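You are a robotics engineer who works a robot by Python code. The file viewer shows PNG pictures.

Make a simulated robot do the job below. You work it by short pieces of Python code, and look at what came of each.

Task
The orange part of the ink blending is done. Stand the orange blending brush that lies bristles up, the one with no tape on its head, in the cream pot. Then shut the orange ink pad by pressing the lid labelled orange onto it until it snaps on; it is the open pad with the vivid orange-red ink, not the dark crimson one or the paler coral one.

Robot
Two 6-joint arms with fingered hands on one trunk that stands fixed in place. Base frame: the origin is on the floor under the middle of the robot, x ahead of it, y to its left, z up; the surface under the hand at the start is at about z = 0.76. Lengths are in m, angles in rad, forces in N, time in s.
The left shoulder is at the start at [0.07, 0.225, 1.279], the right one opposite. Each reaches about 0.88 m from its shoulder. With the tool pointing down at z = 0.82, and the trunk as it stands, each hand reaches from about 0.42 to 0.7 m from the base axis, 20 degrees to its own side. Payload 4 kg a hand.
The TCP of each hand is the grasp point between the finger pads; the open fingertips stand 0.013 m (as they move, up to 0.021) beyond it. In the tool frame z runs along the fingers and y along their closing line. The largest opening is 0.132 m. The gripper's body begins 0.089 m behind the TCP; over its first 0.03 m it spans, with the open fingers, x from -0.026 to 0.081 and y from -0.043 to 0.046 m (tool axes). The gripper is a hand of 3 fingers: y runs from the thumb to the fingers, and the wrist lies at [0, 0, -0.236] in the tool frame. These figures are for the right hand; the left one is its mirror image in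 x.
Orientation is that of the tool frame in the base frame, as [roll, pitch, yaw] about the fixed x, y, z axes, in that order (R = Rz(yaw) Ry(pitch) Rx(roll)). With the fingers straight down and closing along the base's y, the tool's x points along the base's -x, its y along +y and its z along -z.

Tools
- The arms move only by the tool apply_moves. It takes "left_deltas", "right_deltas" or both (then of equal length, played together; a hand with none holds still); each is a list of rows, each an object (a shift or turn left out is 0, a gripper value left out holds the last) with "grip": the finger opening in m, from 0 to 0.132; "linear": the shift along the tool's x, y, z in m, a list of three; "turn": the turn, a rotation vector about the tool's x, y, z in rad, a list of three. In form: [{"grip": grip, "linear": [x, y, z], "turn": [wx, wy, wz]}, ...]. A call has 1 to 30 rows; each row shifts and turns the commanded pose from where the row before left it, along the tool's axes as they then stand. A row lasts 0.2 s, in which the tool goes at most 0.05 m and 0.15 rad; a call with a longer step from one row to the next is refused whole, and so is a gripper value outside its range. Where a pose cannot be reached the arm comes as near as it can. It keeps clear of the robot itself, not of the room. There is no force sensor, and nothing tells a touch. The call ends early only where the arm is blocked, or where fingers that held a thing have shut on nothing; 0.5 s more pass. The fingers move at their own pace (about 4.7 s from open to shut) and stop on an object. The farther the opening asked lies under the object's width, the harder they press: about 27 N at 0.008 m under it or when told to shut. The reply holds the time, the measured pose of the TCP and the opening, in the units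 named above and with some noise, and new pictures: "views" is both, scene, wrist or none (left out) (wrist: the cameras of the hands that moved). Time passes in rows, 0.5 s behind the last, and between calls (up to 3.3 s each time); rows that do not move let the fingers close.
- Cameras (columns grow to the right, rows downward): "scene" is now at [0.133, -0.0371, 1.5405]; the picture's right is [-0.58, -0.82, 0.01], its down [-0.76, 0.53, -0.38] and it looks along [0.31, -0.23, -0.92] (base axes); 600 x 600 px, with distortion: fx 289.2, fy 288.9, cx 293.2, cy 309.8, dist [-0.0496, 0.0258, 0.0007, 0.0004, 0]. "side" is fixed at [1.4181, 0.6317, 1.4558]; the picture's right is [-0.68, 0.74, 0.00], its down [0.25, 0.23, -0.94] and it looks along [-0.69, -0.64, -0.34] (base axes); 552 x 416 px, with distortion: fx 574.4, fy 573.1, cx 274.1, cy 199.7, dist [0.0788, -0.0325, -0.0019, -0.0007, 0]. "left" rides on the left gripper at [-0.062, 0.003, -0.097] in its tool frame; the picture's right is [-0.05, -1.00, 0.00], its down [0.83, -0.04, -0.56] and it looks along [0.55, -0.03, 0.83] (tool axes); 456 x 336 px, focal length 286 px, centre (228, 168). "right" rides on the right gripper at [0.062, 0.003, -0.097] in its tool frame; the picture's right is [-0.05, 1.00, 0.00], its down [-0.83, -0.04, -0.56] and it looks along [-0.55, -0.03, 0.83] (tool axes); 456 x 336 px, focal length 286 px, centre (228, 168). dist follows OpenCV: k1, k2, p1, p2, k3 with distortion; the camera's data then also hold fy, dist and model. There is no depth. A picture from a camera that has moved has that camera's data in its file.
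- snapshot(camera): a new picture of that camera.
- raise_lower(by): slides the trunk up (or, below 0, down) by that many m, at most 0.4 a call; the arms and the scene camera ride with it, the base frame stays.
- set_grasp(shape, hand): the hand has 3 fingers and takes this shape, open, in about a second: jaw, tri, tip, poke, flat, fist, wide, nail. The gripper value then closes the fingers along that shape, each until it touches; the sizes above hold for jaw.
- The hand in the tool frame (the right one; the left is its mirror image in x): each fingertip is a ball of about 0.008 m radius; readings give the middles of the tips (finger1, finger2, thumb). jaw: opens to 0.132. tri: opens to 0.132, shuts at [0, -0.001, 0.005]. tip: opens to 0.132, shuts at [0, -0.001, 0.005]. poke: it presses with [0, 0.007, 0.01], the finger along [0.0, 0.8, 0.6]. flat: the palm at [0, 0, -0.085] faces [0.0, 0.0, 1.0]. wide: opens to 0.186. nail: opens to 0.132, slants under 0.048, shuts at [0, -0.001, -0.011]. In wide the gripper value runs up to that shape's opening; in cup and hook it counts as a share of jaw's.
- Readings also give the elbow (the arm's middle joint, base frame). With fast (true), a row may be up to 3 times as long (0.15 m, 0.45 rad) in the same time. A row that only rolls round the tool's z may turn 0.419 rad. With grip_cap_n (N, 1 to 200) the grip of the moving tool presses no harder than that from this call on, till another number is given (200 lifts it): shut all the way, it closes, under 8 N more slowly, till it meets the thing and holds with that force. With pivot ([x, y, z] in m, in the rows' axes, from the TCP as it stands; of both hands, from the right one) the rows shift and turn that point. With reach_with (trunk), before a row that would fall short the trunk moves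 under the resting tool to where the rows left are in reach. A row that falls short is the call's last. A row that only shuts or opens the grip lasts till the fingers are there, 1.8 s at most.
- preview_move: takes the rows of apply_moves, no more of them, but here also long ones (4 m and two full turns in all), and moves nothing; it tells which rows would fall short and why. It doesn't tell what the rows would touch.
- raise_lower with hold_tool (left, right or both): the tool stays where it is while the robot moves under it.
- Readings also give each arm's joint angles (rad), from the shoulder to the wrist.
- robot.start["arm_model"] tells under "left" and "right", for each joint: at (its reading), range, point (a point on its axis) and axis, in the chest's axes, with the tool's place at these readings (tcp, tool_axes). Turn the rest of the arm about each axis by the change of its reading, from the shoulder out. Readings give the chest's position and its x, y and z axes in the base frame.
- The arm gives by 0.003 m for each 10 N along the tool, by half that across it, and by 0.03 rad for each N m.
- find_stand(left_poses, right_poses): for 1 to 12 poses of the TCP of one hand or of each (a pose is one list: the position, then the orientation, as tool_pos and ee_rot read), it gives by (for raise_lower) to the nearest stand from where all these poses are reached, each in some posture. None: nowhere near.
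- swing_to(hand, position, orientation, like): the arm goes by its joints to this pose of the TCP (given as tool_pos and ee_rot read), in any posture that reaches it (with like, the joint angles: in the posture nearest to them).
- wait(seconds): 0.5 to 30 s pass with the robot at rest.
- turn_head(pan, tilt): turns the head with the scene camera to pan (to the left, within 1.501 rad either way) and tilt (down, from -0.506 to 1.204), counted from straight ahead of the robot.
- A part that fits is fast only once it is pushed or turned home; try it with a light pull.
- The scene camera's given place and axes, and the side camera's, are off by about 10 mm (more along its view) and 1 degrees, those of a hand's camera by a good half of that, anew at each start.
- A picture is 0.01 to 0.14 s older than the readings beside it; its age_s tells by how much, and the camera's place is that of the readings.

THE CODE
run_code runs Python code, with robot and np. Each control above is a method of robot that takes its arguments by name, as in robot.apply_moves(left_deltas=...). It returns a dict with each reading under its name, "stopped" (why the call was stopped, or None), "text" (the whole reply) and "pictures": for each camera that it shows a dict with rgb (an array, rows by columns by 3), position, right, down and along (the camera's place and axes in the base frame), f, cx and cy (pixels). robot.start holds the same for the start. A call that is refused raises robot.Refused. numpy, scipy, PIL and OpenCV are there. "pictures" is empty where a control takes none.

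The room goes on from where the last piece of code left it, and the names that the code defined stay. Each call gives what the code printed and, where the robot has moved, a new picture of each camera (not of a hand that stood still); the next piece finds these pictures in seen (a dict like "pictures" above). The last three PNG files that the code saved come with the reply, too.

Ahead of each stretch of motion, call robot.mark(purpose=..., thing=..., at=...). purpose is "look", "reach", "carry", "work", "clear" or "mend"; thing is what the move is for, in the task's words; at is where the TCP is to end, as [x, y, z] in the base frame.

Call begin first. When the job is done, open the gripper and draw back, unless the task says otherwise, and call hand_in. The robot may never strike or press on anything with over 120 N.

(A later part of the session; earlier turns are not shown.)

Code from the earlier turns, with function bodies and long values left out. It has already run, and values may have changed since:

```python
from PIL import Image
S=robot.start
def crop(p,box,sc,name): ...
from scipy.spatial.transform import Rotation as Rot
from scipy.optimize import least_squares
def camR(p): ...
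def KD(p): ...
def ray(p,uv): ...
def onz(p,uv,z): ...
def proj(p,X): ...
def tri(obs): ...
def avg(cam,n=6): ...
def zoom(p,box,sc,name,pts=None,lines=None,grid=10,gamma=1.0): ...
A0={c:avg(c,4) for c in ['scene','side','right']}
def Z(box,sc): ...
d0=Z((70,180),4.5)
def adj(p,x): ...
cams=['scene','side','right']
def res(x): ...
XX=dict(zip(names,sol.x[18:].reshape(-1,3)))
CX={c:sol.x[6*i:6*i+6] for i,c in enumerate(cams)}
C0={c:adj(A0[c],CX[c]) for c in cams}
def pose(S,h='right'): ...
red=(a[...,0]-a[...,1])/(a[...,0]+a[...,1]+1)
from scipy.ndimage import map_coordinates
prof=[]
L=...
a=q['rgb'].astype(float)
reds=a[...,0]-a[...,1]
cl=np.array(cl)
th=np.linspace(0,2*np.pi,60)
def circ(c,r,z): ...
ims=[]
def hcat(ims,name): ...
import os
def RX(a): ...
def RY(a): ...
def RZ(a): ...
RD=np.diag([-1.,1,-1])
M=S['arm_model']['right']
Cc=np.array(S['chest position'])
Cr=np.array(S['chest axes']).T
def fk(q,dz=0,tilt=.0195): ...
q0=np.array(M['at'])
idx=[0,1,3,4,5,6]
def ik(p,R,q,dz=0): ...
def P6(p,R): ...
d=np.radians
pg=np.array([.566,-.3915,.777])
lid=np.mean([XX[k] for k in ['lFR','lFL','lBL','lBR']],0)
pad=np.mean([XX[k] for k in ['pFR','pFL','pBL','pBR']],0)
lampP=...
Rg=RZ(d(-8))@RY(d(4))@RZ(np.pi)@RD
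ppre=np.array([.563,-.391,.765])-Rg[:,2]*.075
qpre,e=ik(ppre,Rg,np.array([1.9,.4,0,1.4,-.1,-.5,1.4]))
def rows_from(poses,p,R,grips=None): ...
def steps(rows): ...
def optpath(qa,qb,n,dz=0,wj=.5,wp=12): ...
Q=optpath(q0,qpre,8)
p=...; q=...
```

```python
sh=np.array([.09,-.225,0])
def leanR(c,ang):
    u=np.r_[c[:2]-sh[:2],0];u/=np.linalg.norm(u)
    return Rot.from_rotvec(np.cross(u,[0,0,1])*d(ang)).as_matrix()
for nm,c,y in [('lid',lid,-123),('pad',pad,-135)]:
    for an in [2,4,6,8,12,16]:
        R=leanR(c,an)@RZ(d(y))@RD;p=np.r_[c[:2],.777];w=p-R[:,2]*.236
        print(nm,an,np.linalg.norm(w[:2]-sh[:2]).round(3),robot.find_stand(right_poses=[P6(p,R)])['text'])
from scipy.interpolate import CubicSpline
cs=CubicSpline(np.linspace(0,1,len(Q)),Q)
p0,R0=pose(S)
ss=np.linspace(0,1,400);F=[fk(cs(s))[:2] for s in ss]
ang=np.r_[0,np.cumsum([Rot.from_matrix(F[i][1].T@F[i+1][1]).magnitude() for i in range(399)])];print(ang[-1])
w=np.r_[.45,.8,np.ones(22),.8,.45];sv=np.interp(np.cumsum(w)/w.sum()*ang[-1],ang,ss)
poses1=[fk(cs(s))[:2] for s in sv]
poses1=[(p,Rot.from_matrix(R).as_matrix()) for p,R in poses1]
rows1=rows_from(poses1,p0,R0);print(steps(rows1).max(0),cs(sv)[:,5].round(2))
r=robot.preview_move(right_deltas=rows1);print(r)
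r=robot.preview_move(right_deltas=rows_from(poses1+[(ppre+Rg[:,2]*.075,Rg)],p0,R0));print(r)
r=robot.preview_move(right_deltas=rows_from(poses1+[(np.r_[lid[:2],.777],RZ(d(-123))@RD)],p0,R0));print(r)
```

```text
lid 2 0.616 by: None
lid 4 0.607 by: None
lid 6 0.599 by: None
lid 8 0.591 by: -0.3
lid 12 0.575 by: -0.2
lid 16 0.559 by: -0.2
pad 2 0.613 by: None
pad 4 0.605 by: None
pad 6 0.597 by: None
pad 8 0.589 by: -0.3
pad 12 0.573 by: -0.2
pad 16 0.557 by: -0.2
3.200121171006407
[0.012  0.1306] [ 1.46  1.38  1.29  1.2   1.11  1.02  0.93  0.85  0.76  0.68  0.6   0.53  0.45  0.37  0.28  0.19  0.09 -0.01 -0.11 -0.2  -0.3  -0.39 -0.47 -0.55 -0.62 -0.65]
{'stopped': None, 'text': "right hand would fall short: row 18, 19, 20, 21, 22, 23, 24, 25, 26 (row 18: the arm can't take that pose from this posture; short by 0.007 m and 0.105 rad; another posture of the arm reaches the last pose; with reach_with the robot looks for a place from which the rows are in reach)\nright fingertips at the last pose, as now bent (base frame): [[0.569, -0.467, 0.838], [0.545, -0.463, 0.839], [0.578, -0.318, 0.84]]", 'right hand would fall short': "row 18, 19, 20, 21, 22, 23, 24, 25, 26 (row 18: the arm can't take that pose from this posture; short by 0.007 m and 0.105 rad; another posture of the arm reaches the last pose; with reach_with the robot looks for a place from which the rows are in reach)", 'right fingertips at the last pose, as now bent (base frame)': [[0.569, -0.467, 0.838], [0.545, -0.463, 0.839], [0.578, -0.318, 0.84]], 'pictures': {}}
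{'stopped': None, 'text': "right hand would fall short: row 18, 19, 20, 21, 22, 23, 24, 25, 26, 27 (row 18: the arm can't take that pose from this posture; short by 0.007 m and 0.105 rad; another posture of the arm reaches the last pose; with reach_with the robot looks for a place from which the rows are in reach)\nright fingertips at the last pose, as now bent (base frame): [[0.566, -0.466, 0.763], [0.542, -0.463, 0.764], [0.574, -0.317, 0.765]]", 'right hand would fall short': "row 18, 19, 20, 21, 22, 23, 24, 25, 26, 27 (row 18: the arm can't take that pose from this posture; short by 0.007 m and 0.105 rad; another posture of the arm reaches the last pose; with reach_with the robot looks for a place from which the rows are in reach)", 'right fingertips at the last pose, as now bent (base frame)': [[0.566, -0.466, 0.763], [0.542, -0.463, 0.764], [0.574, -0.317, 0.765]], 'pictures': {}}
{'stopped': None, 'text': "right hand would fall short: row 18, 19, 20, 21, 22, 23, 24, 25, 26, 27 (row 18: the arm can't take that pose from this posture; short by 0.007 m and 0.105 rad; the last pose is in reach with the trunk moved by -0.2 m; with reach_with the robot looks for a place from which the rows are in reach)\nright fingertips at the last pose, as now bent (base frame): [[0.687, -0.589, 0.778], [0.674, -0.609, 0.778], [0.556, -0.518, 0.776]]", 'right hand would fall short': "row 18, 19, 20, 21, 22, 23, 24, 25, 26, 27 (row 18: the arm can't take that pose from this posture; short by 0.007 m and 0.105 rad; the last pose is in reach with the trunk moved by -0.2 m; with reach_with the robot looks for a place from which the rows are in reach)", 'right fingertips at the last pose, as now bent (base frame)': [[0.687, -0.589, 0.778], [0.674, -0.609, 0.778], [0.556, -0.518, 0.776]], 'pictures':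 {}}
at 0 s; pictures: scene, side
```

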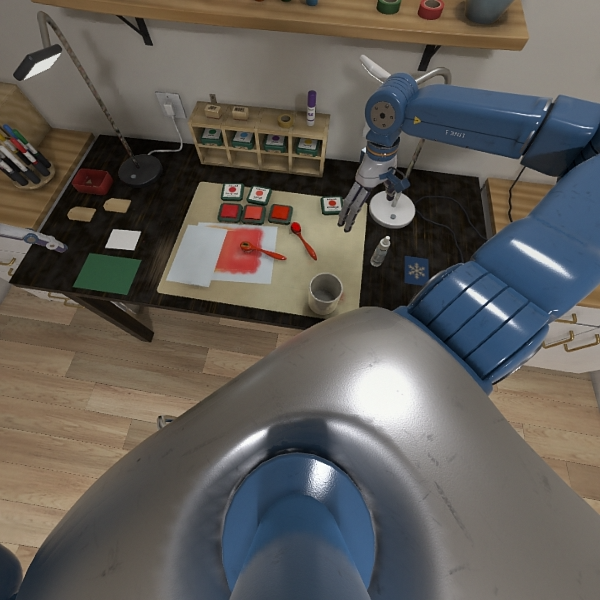

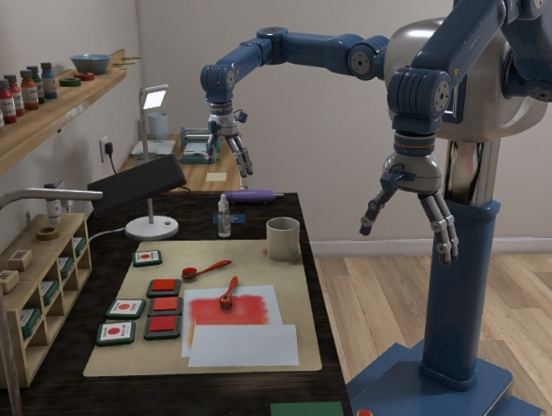

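```python
def pv(poses,p,R):
    r=robot.preview_move(right_deltas=rows_from(poses,p,R));return r['text'].split('\n')[0]
for n in [21,23,25]:
    w=np.r_[.45,.8,np.ones(n),.8,.45];sv=np.interp(np.cumsum(w)/w.sum()*ang[-1],ang,ss)
    ps=[fk(cs(s))[:2] for s in sv];ps=[(p,Rot.from_matrix(R).as_matrix()) for p,R in ps]
    print(n,cs(sv)[14:22,5].round(2),pv(ps,p0,R0)[:190])
# rows first, then a swing
for k in [2,3,4,5]:
    out=[]
    for s in np.linspace(0,1,7):
        q=Q[k]+(qpre-Q[k])*s;p,R,pts=fk(q);out.append(np.r_[p,np.linalg.norm(lampP-pts[5],axis=1).min()])
    print(k);print(np.array(out).round(3))
```

```text
21 [ 0.23  0.13  0.02 -0.08 -0.18 -0.28 -0.37 -0.46] right hand would fall short: row 18, 19, 20, 21, 22, 23, 24 (row 18: joint 6 at its end (1 is at the shoulder); short by 0.009 m and 0.14 rad; another posture of the arm reaches the last pos
23 [ 0.33  0.25  0.16  0.06 -0.04 -0.13 -0.22 -0.31] right hand would fall short: row 19, 20, 21, 22, 23, 24, 25, 26, 27 (row 19: the arm can't take that pose from this posture; short by 0.006 m and 0.105 rad; another posture of the arm reache
25 [ 0.41  0.34  0.26  0.18  0.09  0.   -0.09 -0.17] right hand would fall short: row 20, 21, 22, 23, 24, 25, 26, 27, 28 (row 20: the arm can't take that pose from this posture; short by 0.006 m and 0.087 rad; another posture of the arm reache
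2
[[ 0.45  -0.441  0.955  0.186]
 [ 0.522 -0.493  0.96   0.156]
 [ 0.584 -0.505  0.966  0.132]
 [ 0.625 -0.481  0.955  0.117]
 [ 0.634 -0.44   0.923  0.12 ]
 [ 0.61  -0.406  0.878  0.149]
 [ 0.568 -0.392  0.84   0.201]]
3
[[ 0.473 -0.431  0.931  0.205]
 [ 0.533 -0.458  0.934  0.177]
 [ 0.579 -0.459  0.932  0.155]
 [ 0.605 -0.441  0.919  0.141]
 [ 0.608 -0.416  0.894  0.141]
 [ 0.593 -0.397  0.864  0.161]
 [ 0.568 -0.392  0.84   0.201]]
4
[[ 0.495 -0.421  0.908  0.214]
 [ 0.538 -0.431  0.907  0.19 ]
 [ 0.569 -0.428  0.901  0.17 ]
 [ 0.585 -0.415  0.888  0.158]
 [ 0.587 -0.402  0.871  0.157]
 [ 0.579 -0.394  0.853  0.171]
 [ 0.568 -0.392  0.84   0.201]]
5
[[ 0.517 -0.411  0.885  0.211]
 [ 0.542 -0.413  0.881  0.192]
 [ 0.559 -0.409  0.874  0.177]
 [ 0.568 -0.403  0.865  0.167]
 [ 0.571 -0.397  0.855  0.167]
 [ 0.57  -0.393  0.846  0.178]
 [ 0.568 -0.392  0.84   0.201]]
at 0 s; pictures: scene, side
```

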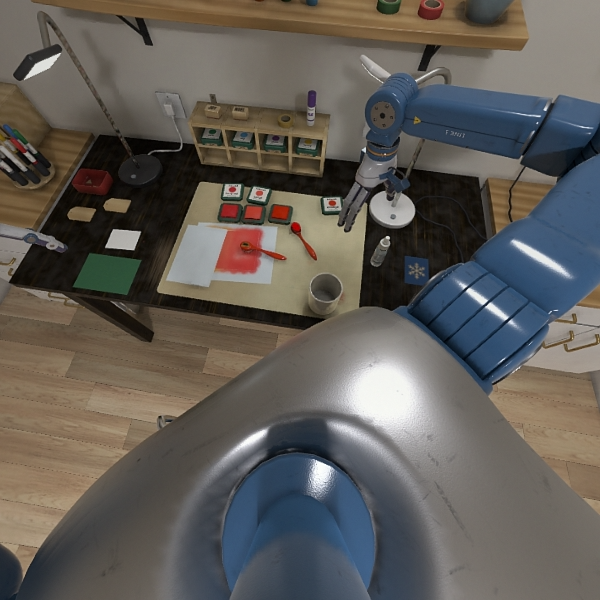

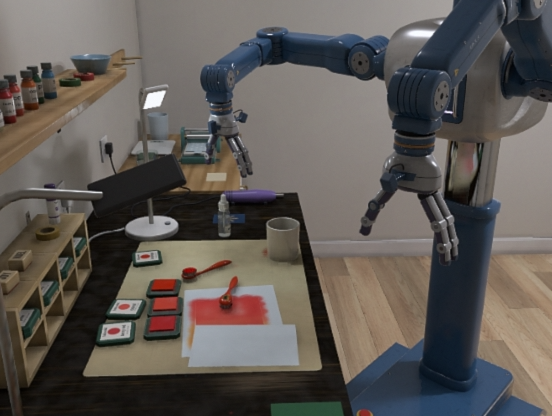

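```python
LOG=[]
def rep(r):
    global L
    L=r;LOG.append(r)
    print('t',r['time'],'stop',r['stopped'],'pos',r['right_tool_pos'],'rot',r['right_ee_rot'],'w',r['right_gripper_width'],'\n  q',r['right_joint angles'],'tips',r['right_fingertips'],'chest',r['chest position'])
    ex=[k for k in r if k not in S]
    for k in ex: print('  ',k,r[k])
    return r
robot.mark(purpose='reach',thing='orange blending brush that lies bristles up',at=[.563,-.391,.765])
rep(robot.set_grasp(shape='nail',hand='right'))
aend=np.interp(.5,ss,ang)
w=np.r_[.45,.8,np.ones(10),.8];sv=np.interp(np.cumsum(w)/w.sum()*aend,ang,ss)
ps=[fk(cs(s))[:2] for s in sv];ps=[(p,Rot.from_matrix(R).as_matrix()) for p,R in ps]
rows=rows_from(ps,*pose(L),grips=[.024]*len(ps));print(steps(rows).max(0),pv(ps,*pose(L)))
rep(robot.apply_moves(right_deltas=rows))
print(Q[4])
if np.abs(np.array(L['right_joint angles'])-Q[4]).max()<.25 and not L['stopped']:
    rep(robot.swing_to(hand='right',position=P6(ppre,Rg)[:3],orientation=P6(ppre,Rg)[3:],like=[float(x) for x in qpre]))
    print(ppre,qpre)
```

```text
t 0.9 stop None pos [0.4077, -0.4618, 1.0027] rot [-3.13, -0.104, -3.14] w 0.132 
  q [2.913, 1.386, 0.0, 1.936, 1.679, 1.375, 1.939] tips [[0.0116, 0.0732, 0.0056], [-0.0128, 0.0743, 0.0048], [-0.0002, -0.0746, 0.0044]] chest [0.0229, 0.0001, 1.2795]
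[0.0114 0.124 ] every row is in reach
t 4.7 stop None pos [0.4936, -0.4221, 0.9117] rot [-2.686, -0.017, -1.733] w 0.0233 
  q [2.417, 1.107, 0.0, 2.066, 0.794, 0.543, 1.459] tips [[0.0125, 0.0203, -0.0115], [-0.0119, 0.0197, -0.0116], [0.0003, -0.0214, -0.0126]] chest [0.0229, -0.0, 1.2795]
   right joints allow a turn about the tool's z of [1.396, -4.538]
[2.3876 1.0492 0.     2.0497 0.8231 0.5121 1.477 ]
t 7.3 stop None pos [0.5684, -0.3919, 0.84] rot [-3.136, 0.073, -0.137] w 0.0233 
  q [1.847, 0.382, 0.0, 1.232, -0.175, -0.656, 1.484] tips [[0.0125, 0.0203, -0.0115], [-0.0119, 0.0197, -0.0116], [0.0003, -0.0214, -0.0126]] chest [0.0232, 0.0002, 1.2795]
[ 0.5682 -0.3917  0.8398] [ 1.8489  0.3825  0.      1.2395 -0.1851 -0.6486  1.4948]
at 7 s; pictures: scene, right, side
```

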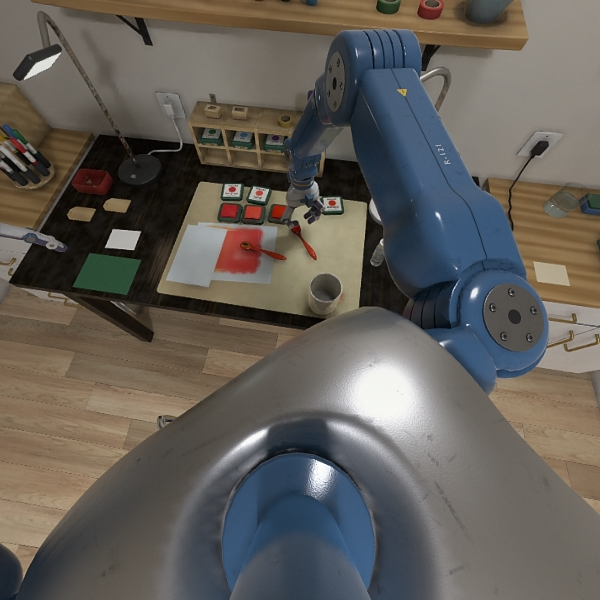

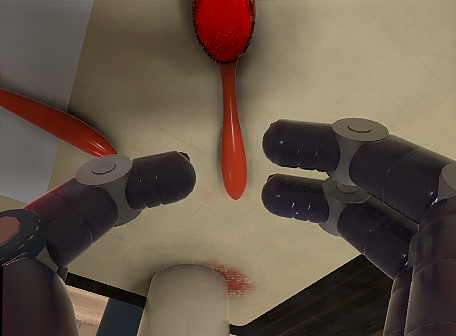

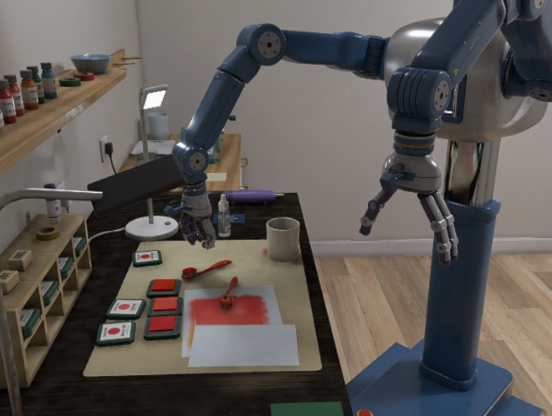

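```python
A1={c:avg(c,4) for c in ['scene','side','right']}
L1=L
C1={c:adj(A1[c],CX[c]) for c in cams}
p1,R1=pose(L); tips1=[p1+R1@np.array(t) for t in L['right_fingertips']]
cl3=np.array([[.4757,-.3799,.7675],[.506,-.3838,.7728],[.5344,-.3875,.7722],[.554,-.3898,.7692],[.5672,-.3915,.768],[.5802,-.3931,.768],XX['bris'],XX['tip2']])
zoom(C1['right'],(60,0,400,300),4,'a.png',pts=proj(C1['right'],np.r_[cl3,tips1]),grid=20,gamma=.7)
zoom(C1['side'],(165,190,245,290),10,'b.png',pts=proj(C1['side'],np.r_[cl3,tips1]),gamma=.7)
zoom(C1['scene'],(265,170,345,270),10,'c.png',pts=proj(C1['scene'],np.r_[cl3,tips1]),gamma=.7)
print(A1['scene']['position'],A0['scene']['position'],A1['scene']['along'],A0['scene']['along'])
print(R1.T@(A1['right']['position']-p1),R1.T@camR(A1['right']));print(R0.T@(A0['right']['position']-p0),R0.T@camR(A0['right']))
```

```text
scene [0. 0. 0.] [0. 0. 0.]
side [0. 0. 0.] [0. 0. 0.]
right [0. 0. 0.] [0. 0. 0.]
[ 0.1325 -0.0374  1.5405] [ 0.133  -0.0371  1.5405] [ 0.3067 -0.229  -0.9238] [ 0.3068 -0.2292 -0.9238]
[ 0.0633  0.0024 -0.098 ] [[-0.0515 -0.8299 -0.5555]
 [ 0.9987 -0.043  -0.0285]
 [-0.0003 -0.5563  0.831 ]]
[ 0.0608  0.0038 -0.0973] [[-0.05   -0.8298 -0.5559]
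 [ 0.9987 -0.0411 -0.0285]
 [ 0.0008 -0.5566  0.8308]]
at 7 s; pictures: a.png, b.png, c.png
```

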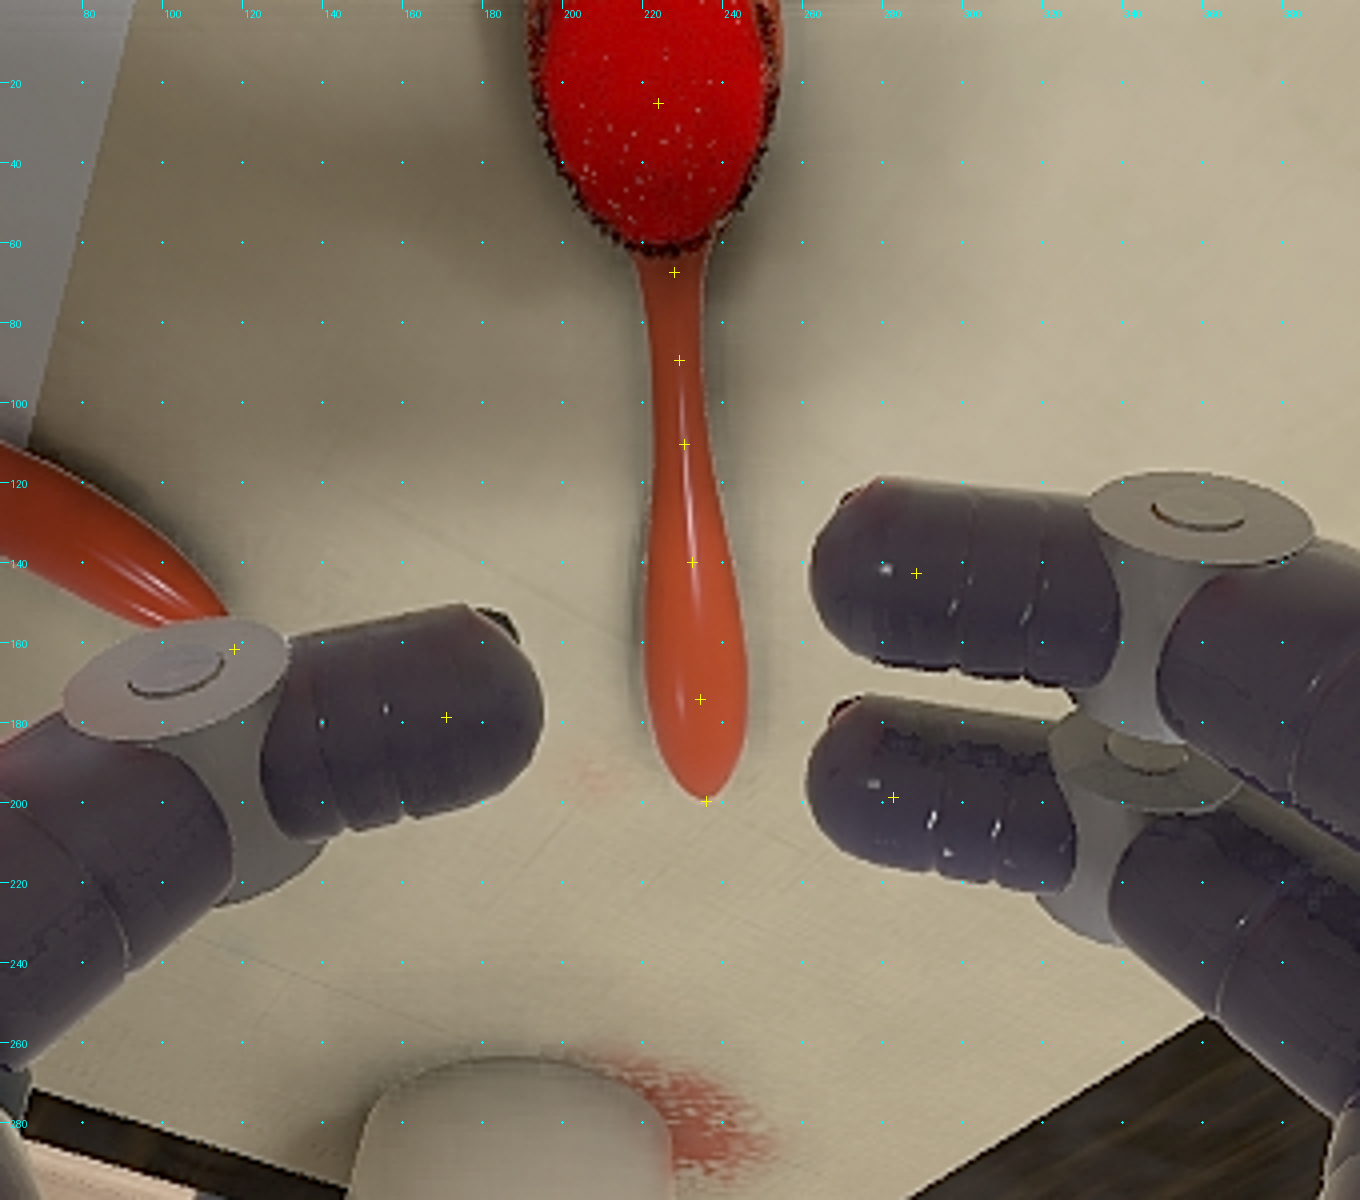

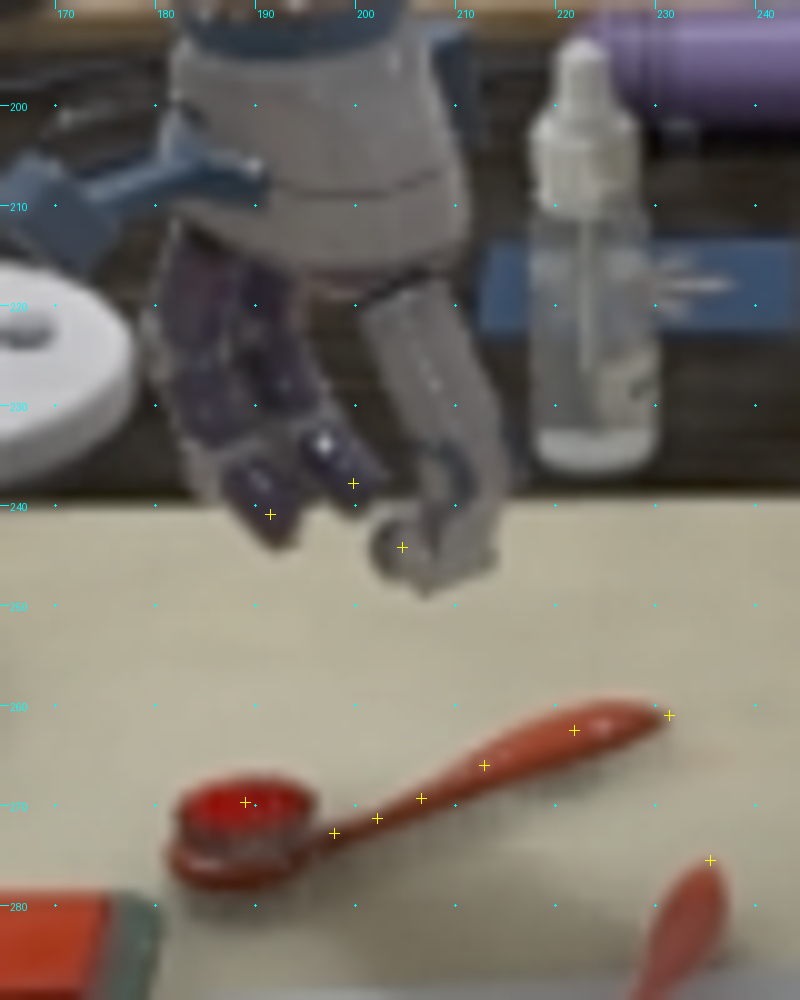

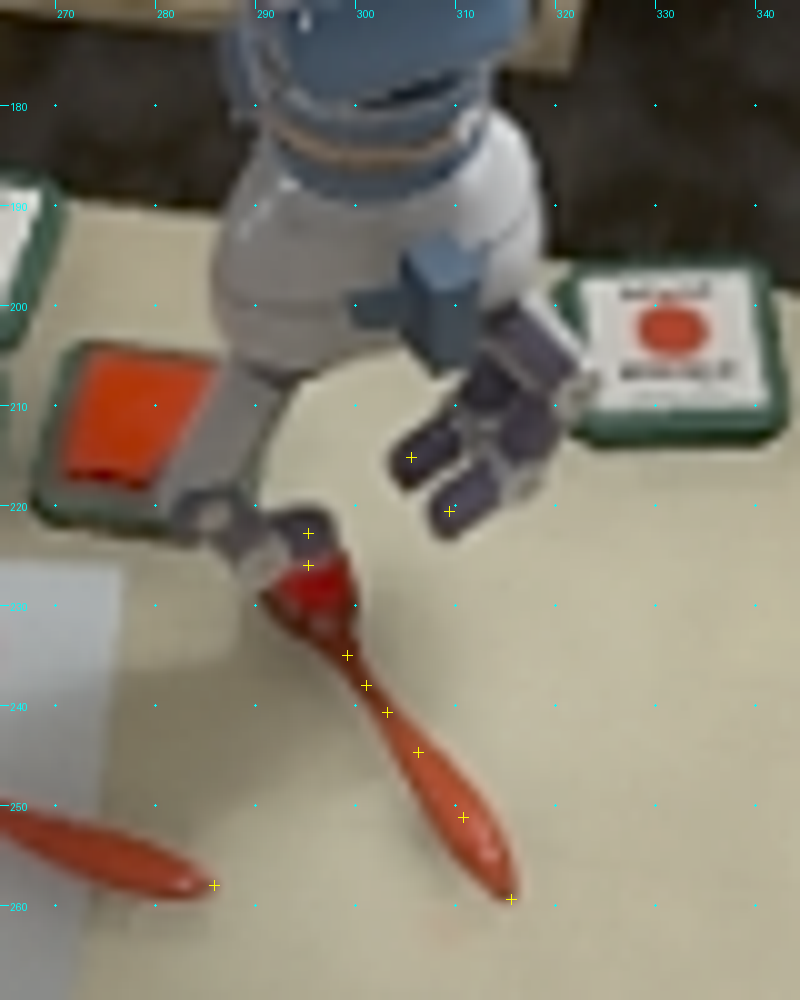

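```python
CMD=[ppre.copy(),Rg.copy()]
def ease(n): 
    t=np.arange(1,n+1)/n; return t*t*(3-2*t)
def line(pb,Rb=None,n=6,s=None):
    pa,Ra=CMD; Rb=Ra if Rb is None else Rb; rv=Rot.from_matrix(Ra.T@Rb).as_rotvec()
    return [(pa+(np.array(pb)-pa)*k,Ra@Rot.from_rotvec(rv*k).as_matrix()) for k in (ease(n) if s is None else s)]
def go(poses,grips=None,**kw):
    if grips is not None and np.isscalar(grips): grips=[grips]*len(poses)
    rows=rows_from(poses,*CMD,grips=grips)
    r=rep(robot.apply_moves(right_deltas=rows,**kw))
    CMD[:]=[np.array(poses[-1][0]),np.array(poses[-1][1])]
    p,R=pose(r);print('  cmd',CMD[0],'err',(p-CMD[0]),Rot.from_matrix(R@CMD[1].T).as_rotvec().round(3))
    return r
mid=np.array([0,-.0007,-.012])
pgr=np.array([.5645,-.3908,.7728])-Rg@mid;print(pgr)
robot.mark(purpose='reach',thing='orange blending brush that lies bristles up',at=[float(x) for x in pgr])
go(line(pgr,s=[.08,.27,.5,.7,.84,.93,.975,1]))
C2={c:adj(avg(c,3),CX[c]) for c in ['right','side']}
def tipsW():
    p,R=pose(L);return np.array([p+R@np.array(t) for t in L['right_fingertips']])
zoom(C2['right'],(60,0,400,336),3.5,'a.png',pts=proj(C2['right'],np.r_[cl3,tipsW()]),grid=20,gamma=.7)
zoom(C2['side'],(165,230,245,295),12,'b.png',pts=proj(C2['side'],np.r_[tipsW()]),gamma=.7)
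```

```text
[ 0.5636 -0.3914  0.7608]
t 9.2 stop None pos [0.5624, -0.3933, 0.7605] rot [-3.136, 0.073, -0.137] w 0.0236 
  q [1.6, 0.34, 0.0, 1.03, -0.024, -0.625, 1.389] tips [[0.0125, 0.0203, -0.0115], [-0.0119, 0.0197, -0.0116], [0.0003, -0.0214, -0.0126]] chest [0.0232, 0.0003, 1.2795]
   right joints allow a turn about the tool's z of [1.571, -4.363]
  cmd [ 0.5636 -0.3914  0.7608] err [-0.0012 -0.0019 -0.0003] [0.006 0.002 0.002]
right [0. 0. 0.] [0. 0. 0.]
side [0. 0. 0.] [0. 0. 0.]
at 9 s; pictures: scene, right, side, a.png, b.png
```

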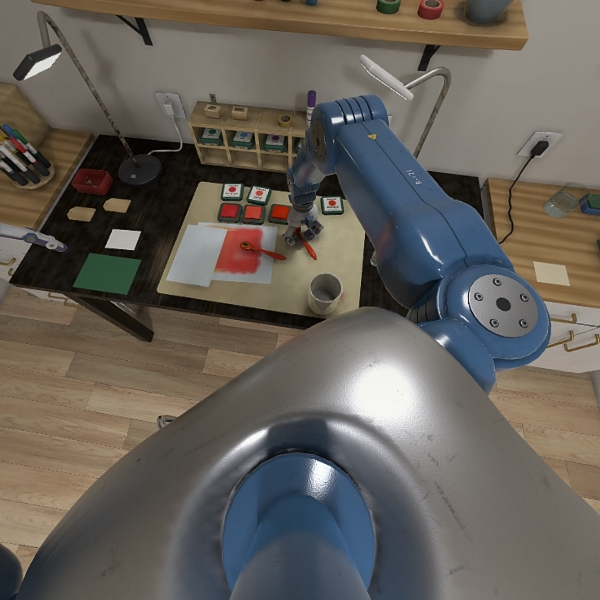

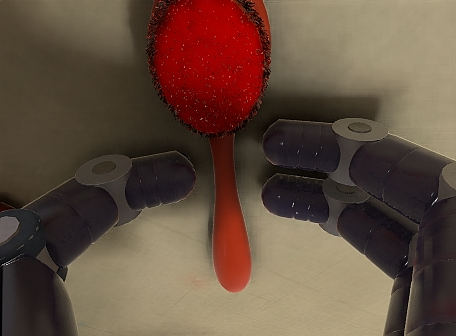

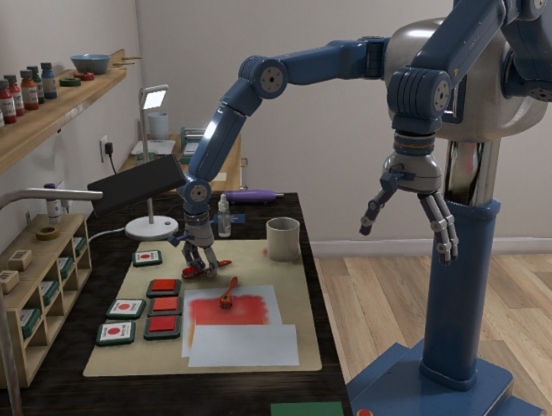

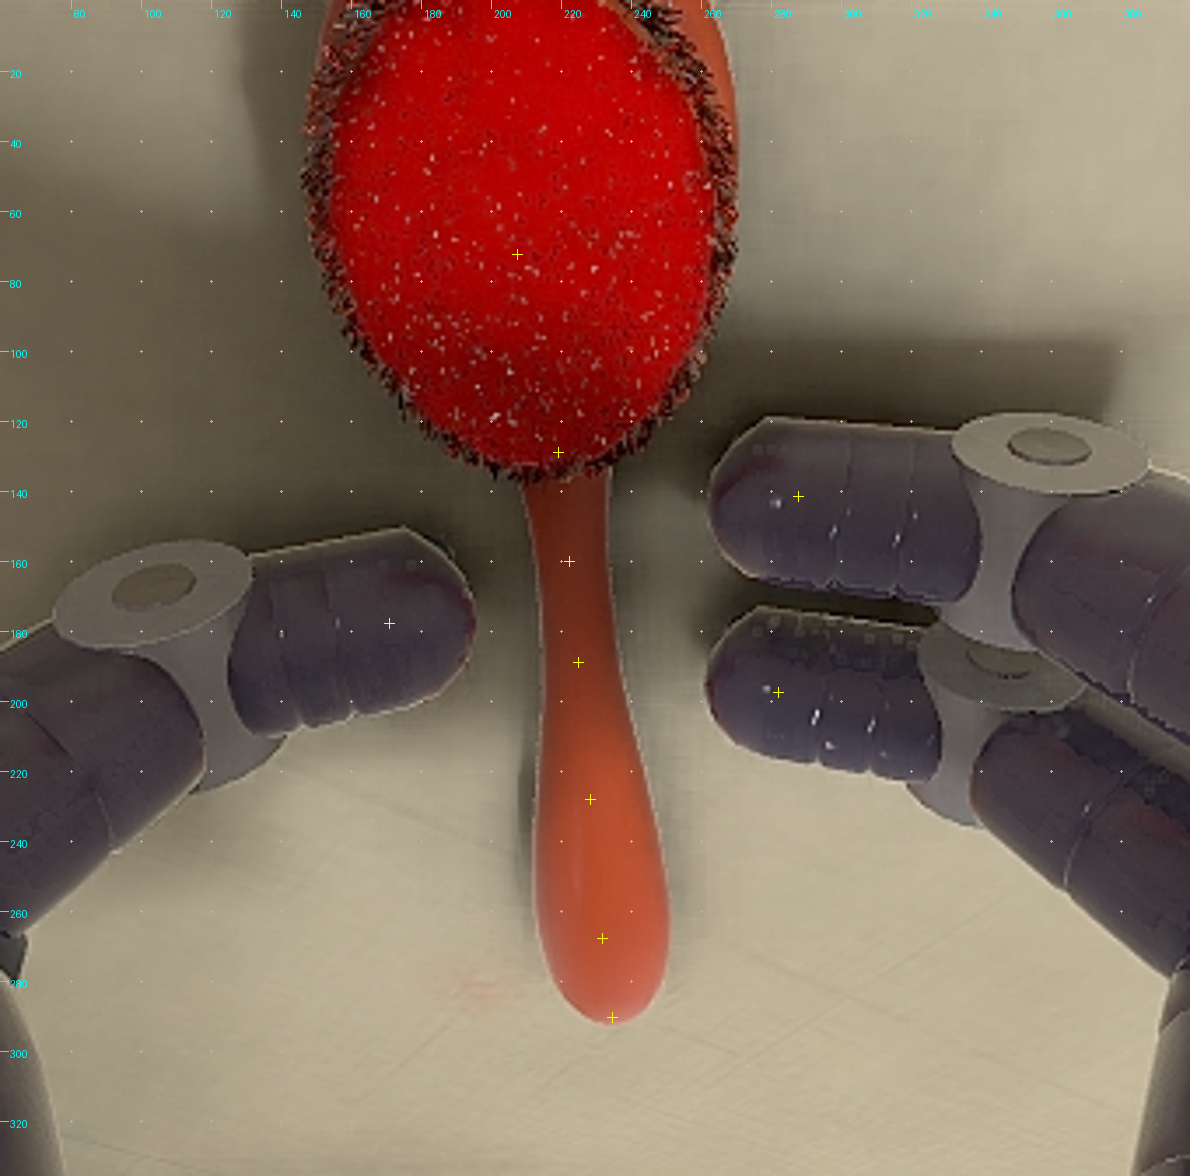

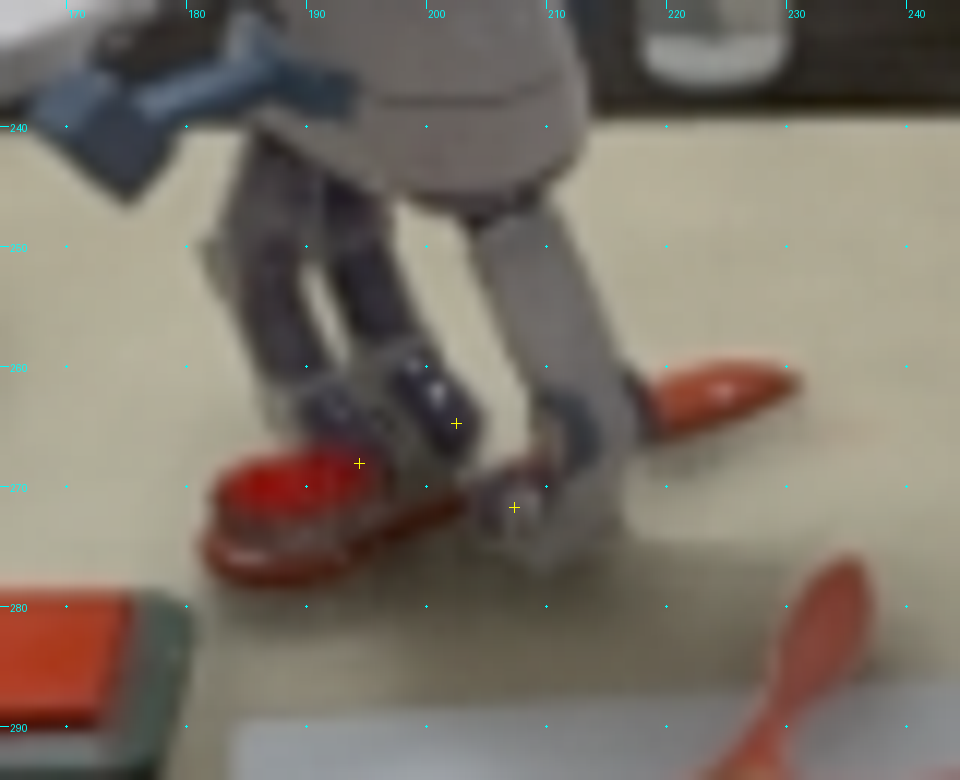

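```python
go(line(CMD[0]+[0.0005,.0008,-.003],s=[.6,1]),views='wrist')
zoom(L['pictures']['right'],(60,0,400,336),3.5,'a.png',grid=20,gamma=.7)
print(L['pictures']['right']['position'],L['chest axes'])
print(C2['right']['position'],adj(L['pictures']['right'],CX['right'])['position'])
```

```text
t 10.1 stop None pos [0.5631, -0.3913, 0.7585] rot [-3.138, 0.068, -0.139] w 0.024 
  q [1.595, 0.337, 0.0, 1.023, -0.021, -0.623, 1.389] tips [[0.0124, 0.0199, -0.0122], [-0.0119, 0.0197, -0.0116], [0.0003, -0.0214, -0.0126]] chest [0.0238, 0.001, 1.2798]
   right joints allow a turn about the tool's z of [1.571, -4.363]
  cmd [ 0.5641 -0.3906  0.7578] err [-0.001  -0.0007  0.0007] [ 0.003 -0.002  0.   ]
[ 0.6327 -0.4039  0.8528] [[0.9998, 0.0001, -0.0185], [-0.0001, 1.0, -0.0004], [0.0185, 0.0004, 0.9998]]
[ 0.6279 -0.4056  0.8531] [ 0.6294 -0.4034  0.8515]
at 10 s; pictures: scene, side, a.png
```

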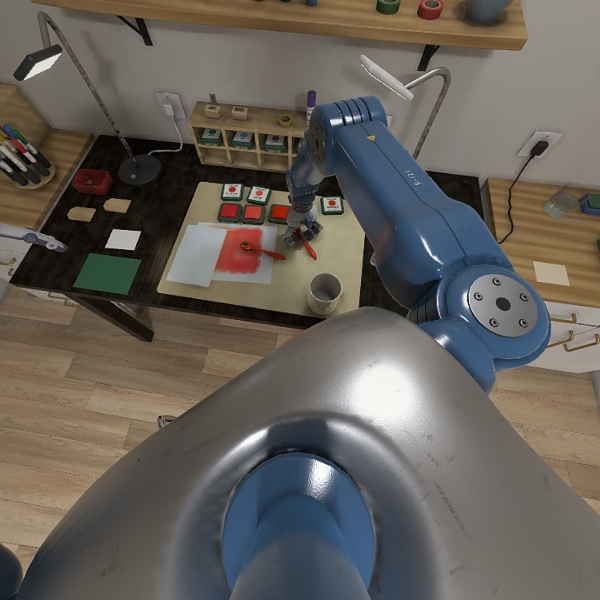

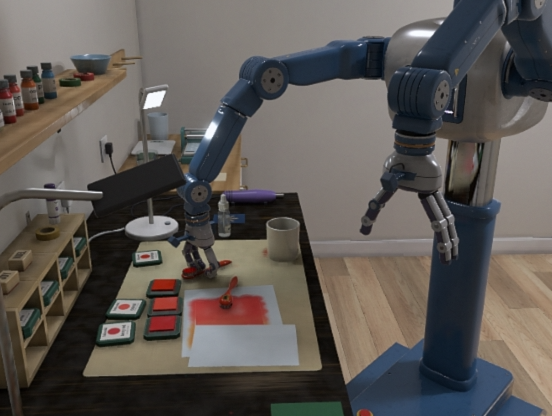

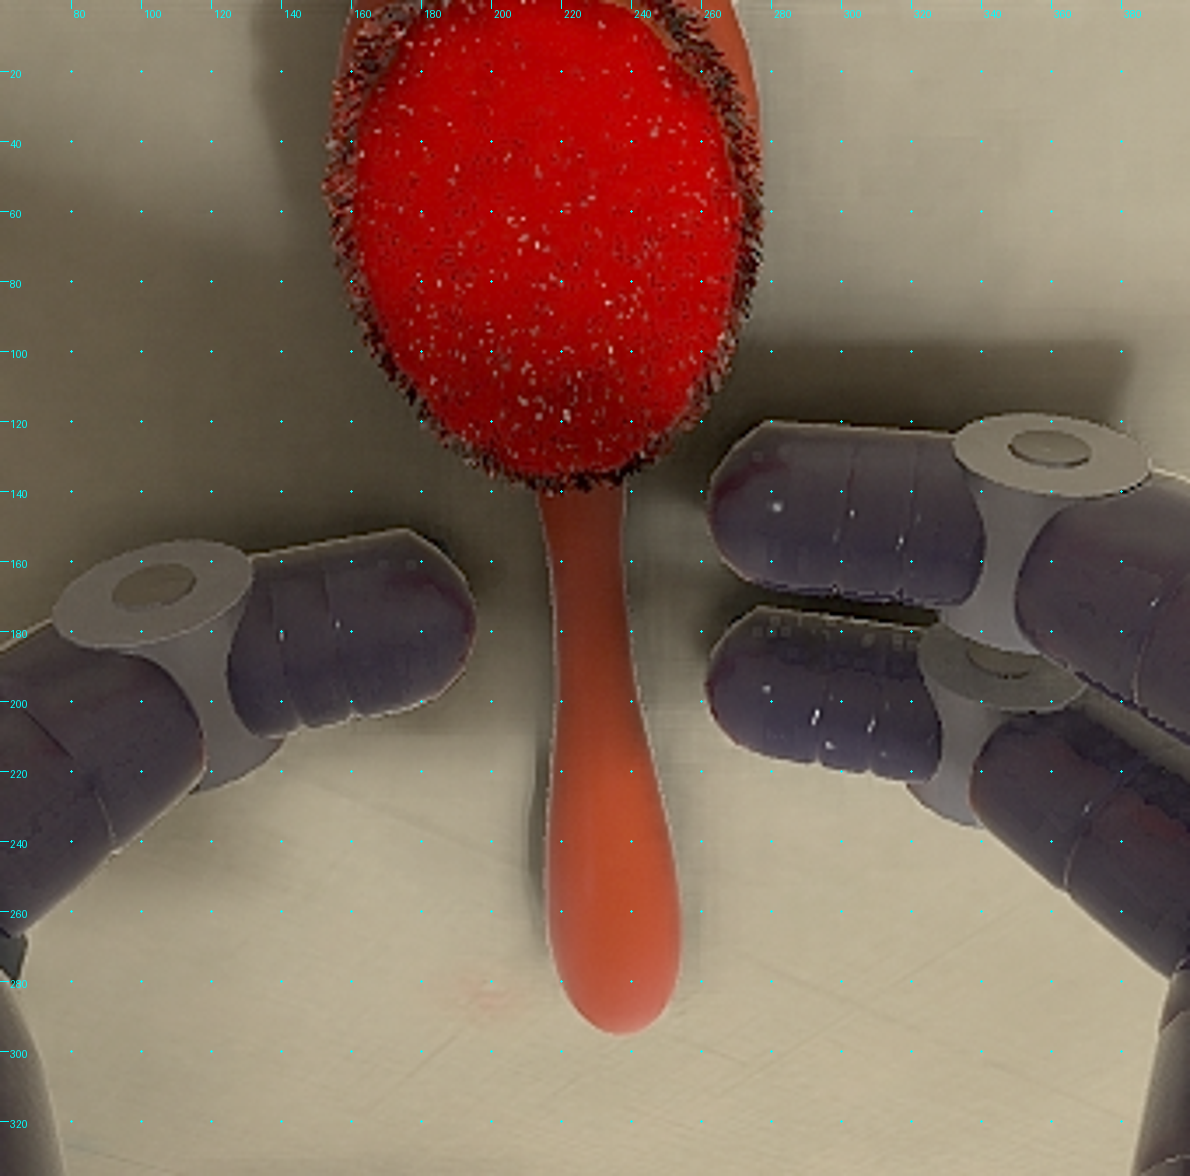

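```python
ps=line(CMD[0]+[0,0,-.001],s=[1,1,1])
go(ps,grips=[None,0,0],grip_cap_n=5,views='wrist')
zoom(L['pictures']['right'],(60,0,400,336),3.5,'a.png',grid=20,gamma=.7)
```

```text
t 11.8 stop None pos [0.5659, -0.3908, 0.7583] rot [-3.138, 0.068, -0.139] w 0.0067 
  q [1.59, 0.335, 0.0, 1.014, -0.017, -0.627, 1.389] tips [[0.0113, 0.0106, -0.0124], [-0.0116, 0.0081, -0.0107], [0.0004, -0.0137, -0.013]] chest [0.0234, 0.0005, 1.2783]
   right joints allow a turn about the tool's z of [1.571, -4.363]
  cmd [ 0.5641 -0.3906  0.7568] err [ 0.0018 -0.0002  0.0015] [ 0.003 -0.002  0.   ]
at 12 s; pictures: scene, right, side, a.png
```

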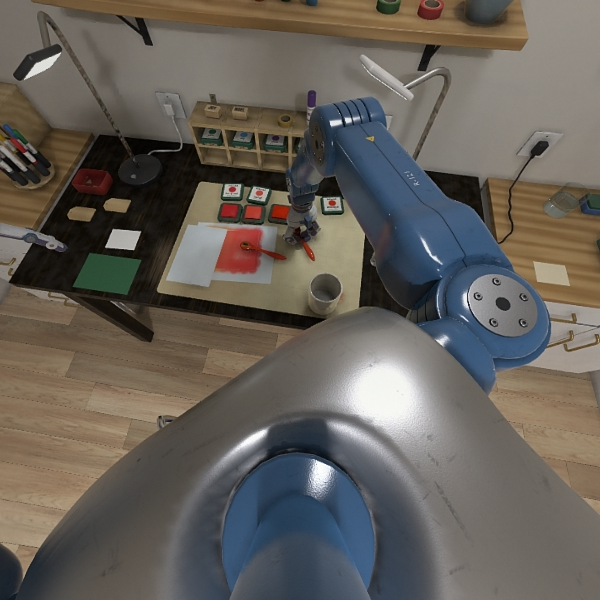

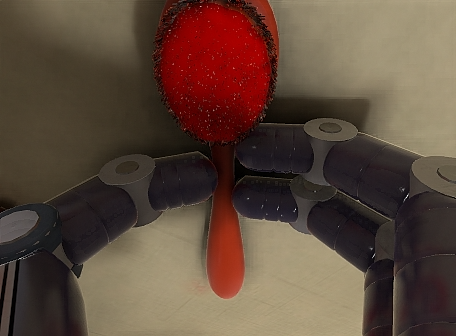

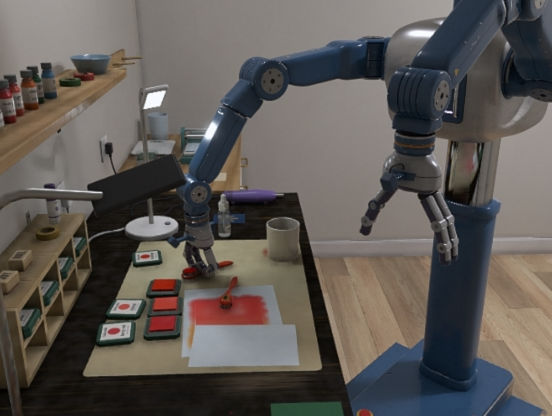

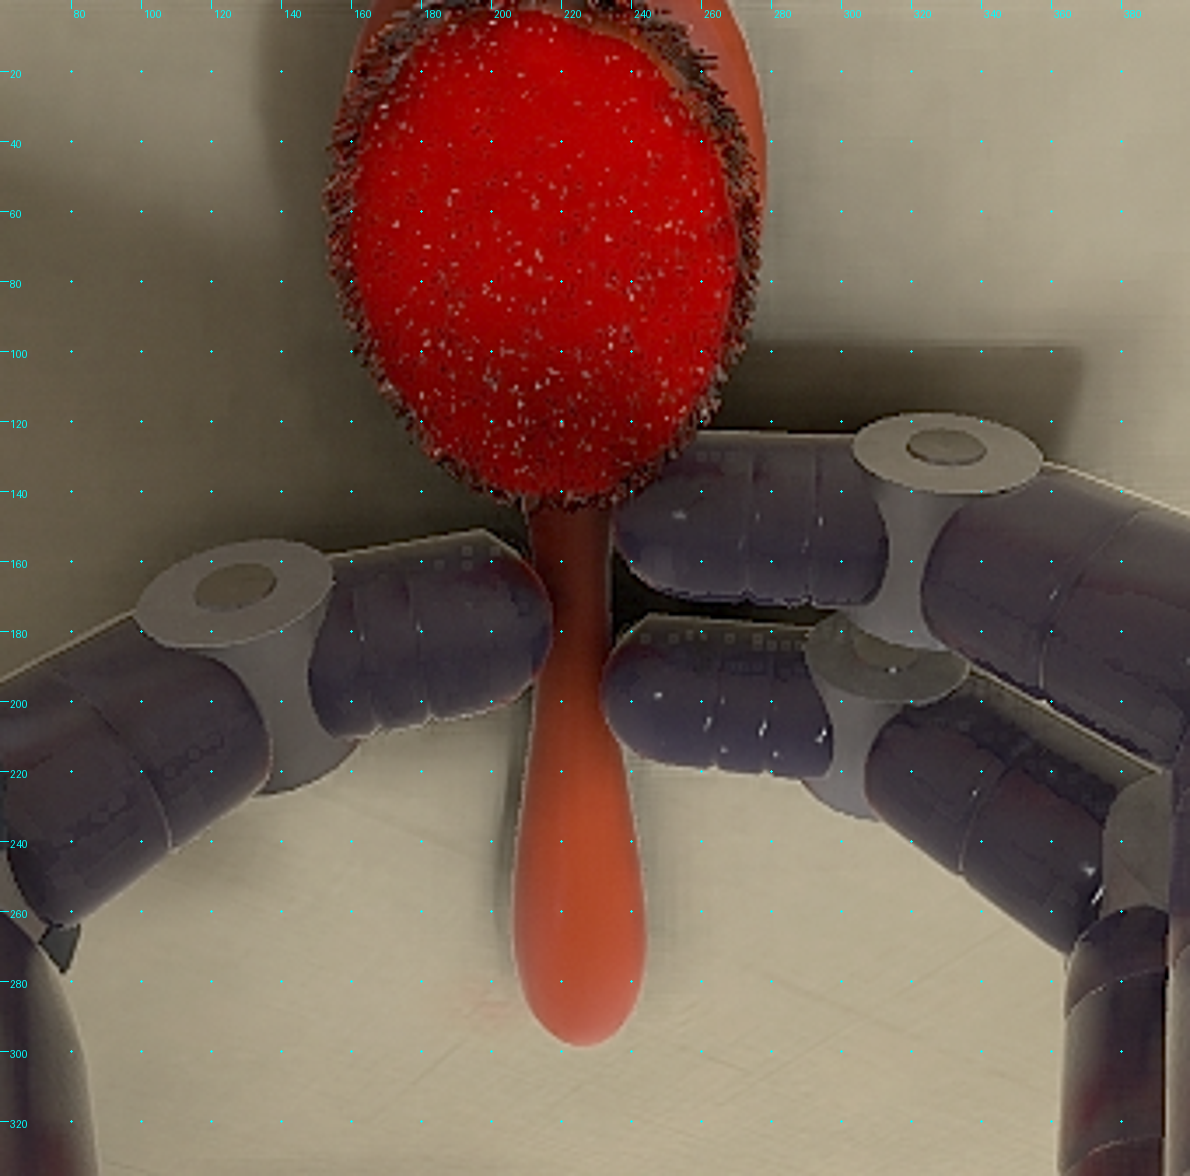

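```python
potc=np.array([.353,-.3085]);rim=.857
btip=np.array([-.089,-.002,-.002])
def Rpot(t,yaw=-18): return RZ(d(yaw))@RY(-d(t))@RZ(np.pi)@RD
qn=np.array(L['right_joint angles'])
for pl,tl in [([.555,-.388,.83],-4),([.545,-.383,.86],5)]:
    Rl=Rpot(tl,-10);ql,e=ik(np.array(pl),Rl,qn)
    Re=Rpot(48);pe=np.r_[potc+[.004,-.001],.88]-Re@btip;qe,e2=ik(pe,Re,np.array([1.6,.3,0,2.3,0,1.5,1.5]))
    print(ql,e,qe,e2,pe)
    for s in np.linspace(0,1,11):
        p,R,_=fk(ql+(qe-ql)*s);tp=p+R@btip;print(p,tp,np.linalg.norm(tp[:2]-potc).round(3),R[:,2].round(2))
```

```text
[ 1.8503  0.3892  0.      1.2933 -0.1994 -0.5968  1.5409] 3.5148897507180355e-16 [ 2.092   0.804   0.      2.5722 -0.0561  1.3836  1.0385] 2.999467663206016e-16 [ 0.4144 -0.3303  0.9448]
[ 0.555 -0.388  0.83 ] [ 0.4681 -0.3706  0.8382] 0.131 [-0.07  0.01 -1.  ]
[ 0.5467 -0.383   0.8175] [ 0.4593 -0.3663  0.8172] 0.121 [ 0.03  0.04 -1.  ]
[ 0.5374 -0.3763  0.8105] [ 0.4504 -0.3597  0.8015] 0.11 [ 0.14  0.05 -0.99]
[ 0.527  -0.3686  0.8091] [ 0.4414 -0.3514  0.7914] 0.098 [ 0.23  0.05 -0.97]
[ 0.5153 -0.3605  0.8133] [ 0.4322 -0.3423  0.7872] 0.086 [ 0.33  0.04 -0.94]
[ 0.5024 -0.3526  0.823 ] [ 0.4225 -0.3333  0.7889] 0.074 [ 0.42  0.02 -0.91]
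[ 0.4881 -0.3453  0.8379] [ 0.4121 -0.3249  0.7963] 0.061 [ 0.5  -0.01 -0.87]
[ 0.4722 -0.3391  0.8579] [ 0.4006 -0.3179  0.8095] 0.049 [ 0.57 -0.05 -0.82]
[ 0.4547 -0.3344  0.8827] [ 0.3877 -0.3127  0.8281] 0.035 [ 0.63 -0.1  -0.77]
[ 0.4354 -0.3313  0.9117] [ 0.3733 -0.3098  0.8517] 0.02 [ 0.67 -0.16 -0.72]
[ 0.4144 -0.3303  0.9448] [ 0.357  -0.3095  0.88  ] 0.004 [ 0.71 -0.23 -0.67]
[ 2.0307  0.4624  0.      1.5873 -0.5286 -0.3404  1.8097] 1.623714734716872e-16 [ 2.092   0.804   0.      2.5722 -0.0561  1.3836  1.0385] 2.999467663206016e-16 [ 0.4144 -0.3303  0.9448]
[ 0.545 -0.383  0.86 ] [ 0.4579 -0.3656  0.8542] 0.119 [ 0.09 -0.02 -1.  ]
[ 0.5379 -0.3618  0.8507] [ 0.4513 -0.3453  0.8382] 0.105 [ 0.18  0.06 -0.98]
[ 0.5307 -0.3433  0.847 ] [ 0.4456 -0.3265  0.8272] 0.094 [ 0.27  0.11 -0.96]
[ 0.5229 -0.3285  0.8481] [ 0.4402 -0.3101  0.8209] 0.087 [ 0.36  0.13 -0.92]
[ 0.5141 -0.3177  0.8533] [ 0.4345 -0.2974  0.819 ] 0.082 [ 0.44  0.14 -0.89]
[ 0.5037 -0.3112  0.862 ] [ 0.4279 -0.2888  0.8209] 0.077 [ 0.52  0.12 -0.85]
[ 0.4911 -0.3088  0.8737] [ 0.4196 -0.2848  0.8264] 0.071 [ 0.59  0.08 -0.81]
[ 0.476  -0.3102  0.8879] [ 0.4088 -0.2852  0.8351] 0.06 [ 0.64  0.02 -0.77]
[ 0.4582 -0.3146  0.9045] [ 0.395  -0.2899  0.8469] 0.046 [ 0.68 -0.06 -0.73]
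[ 0.4376 -0.3215  0.9234] [ 0.3777 -0.2982  0.8618] 0.027 [ 0.7  -0.14 -0.7 ]
[ 0.4144 -0.3303  0.9448] [ 0.357  -0.3095  0.88  ] 0.004 [ 0.71 -0.23 -0.67]
at 12 s; pictures: none, as the robot has not moved
```

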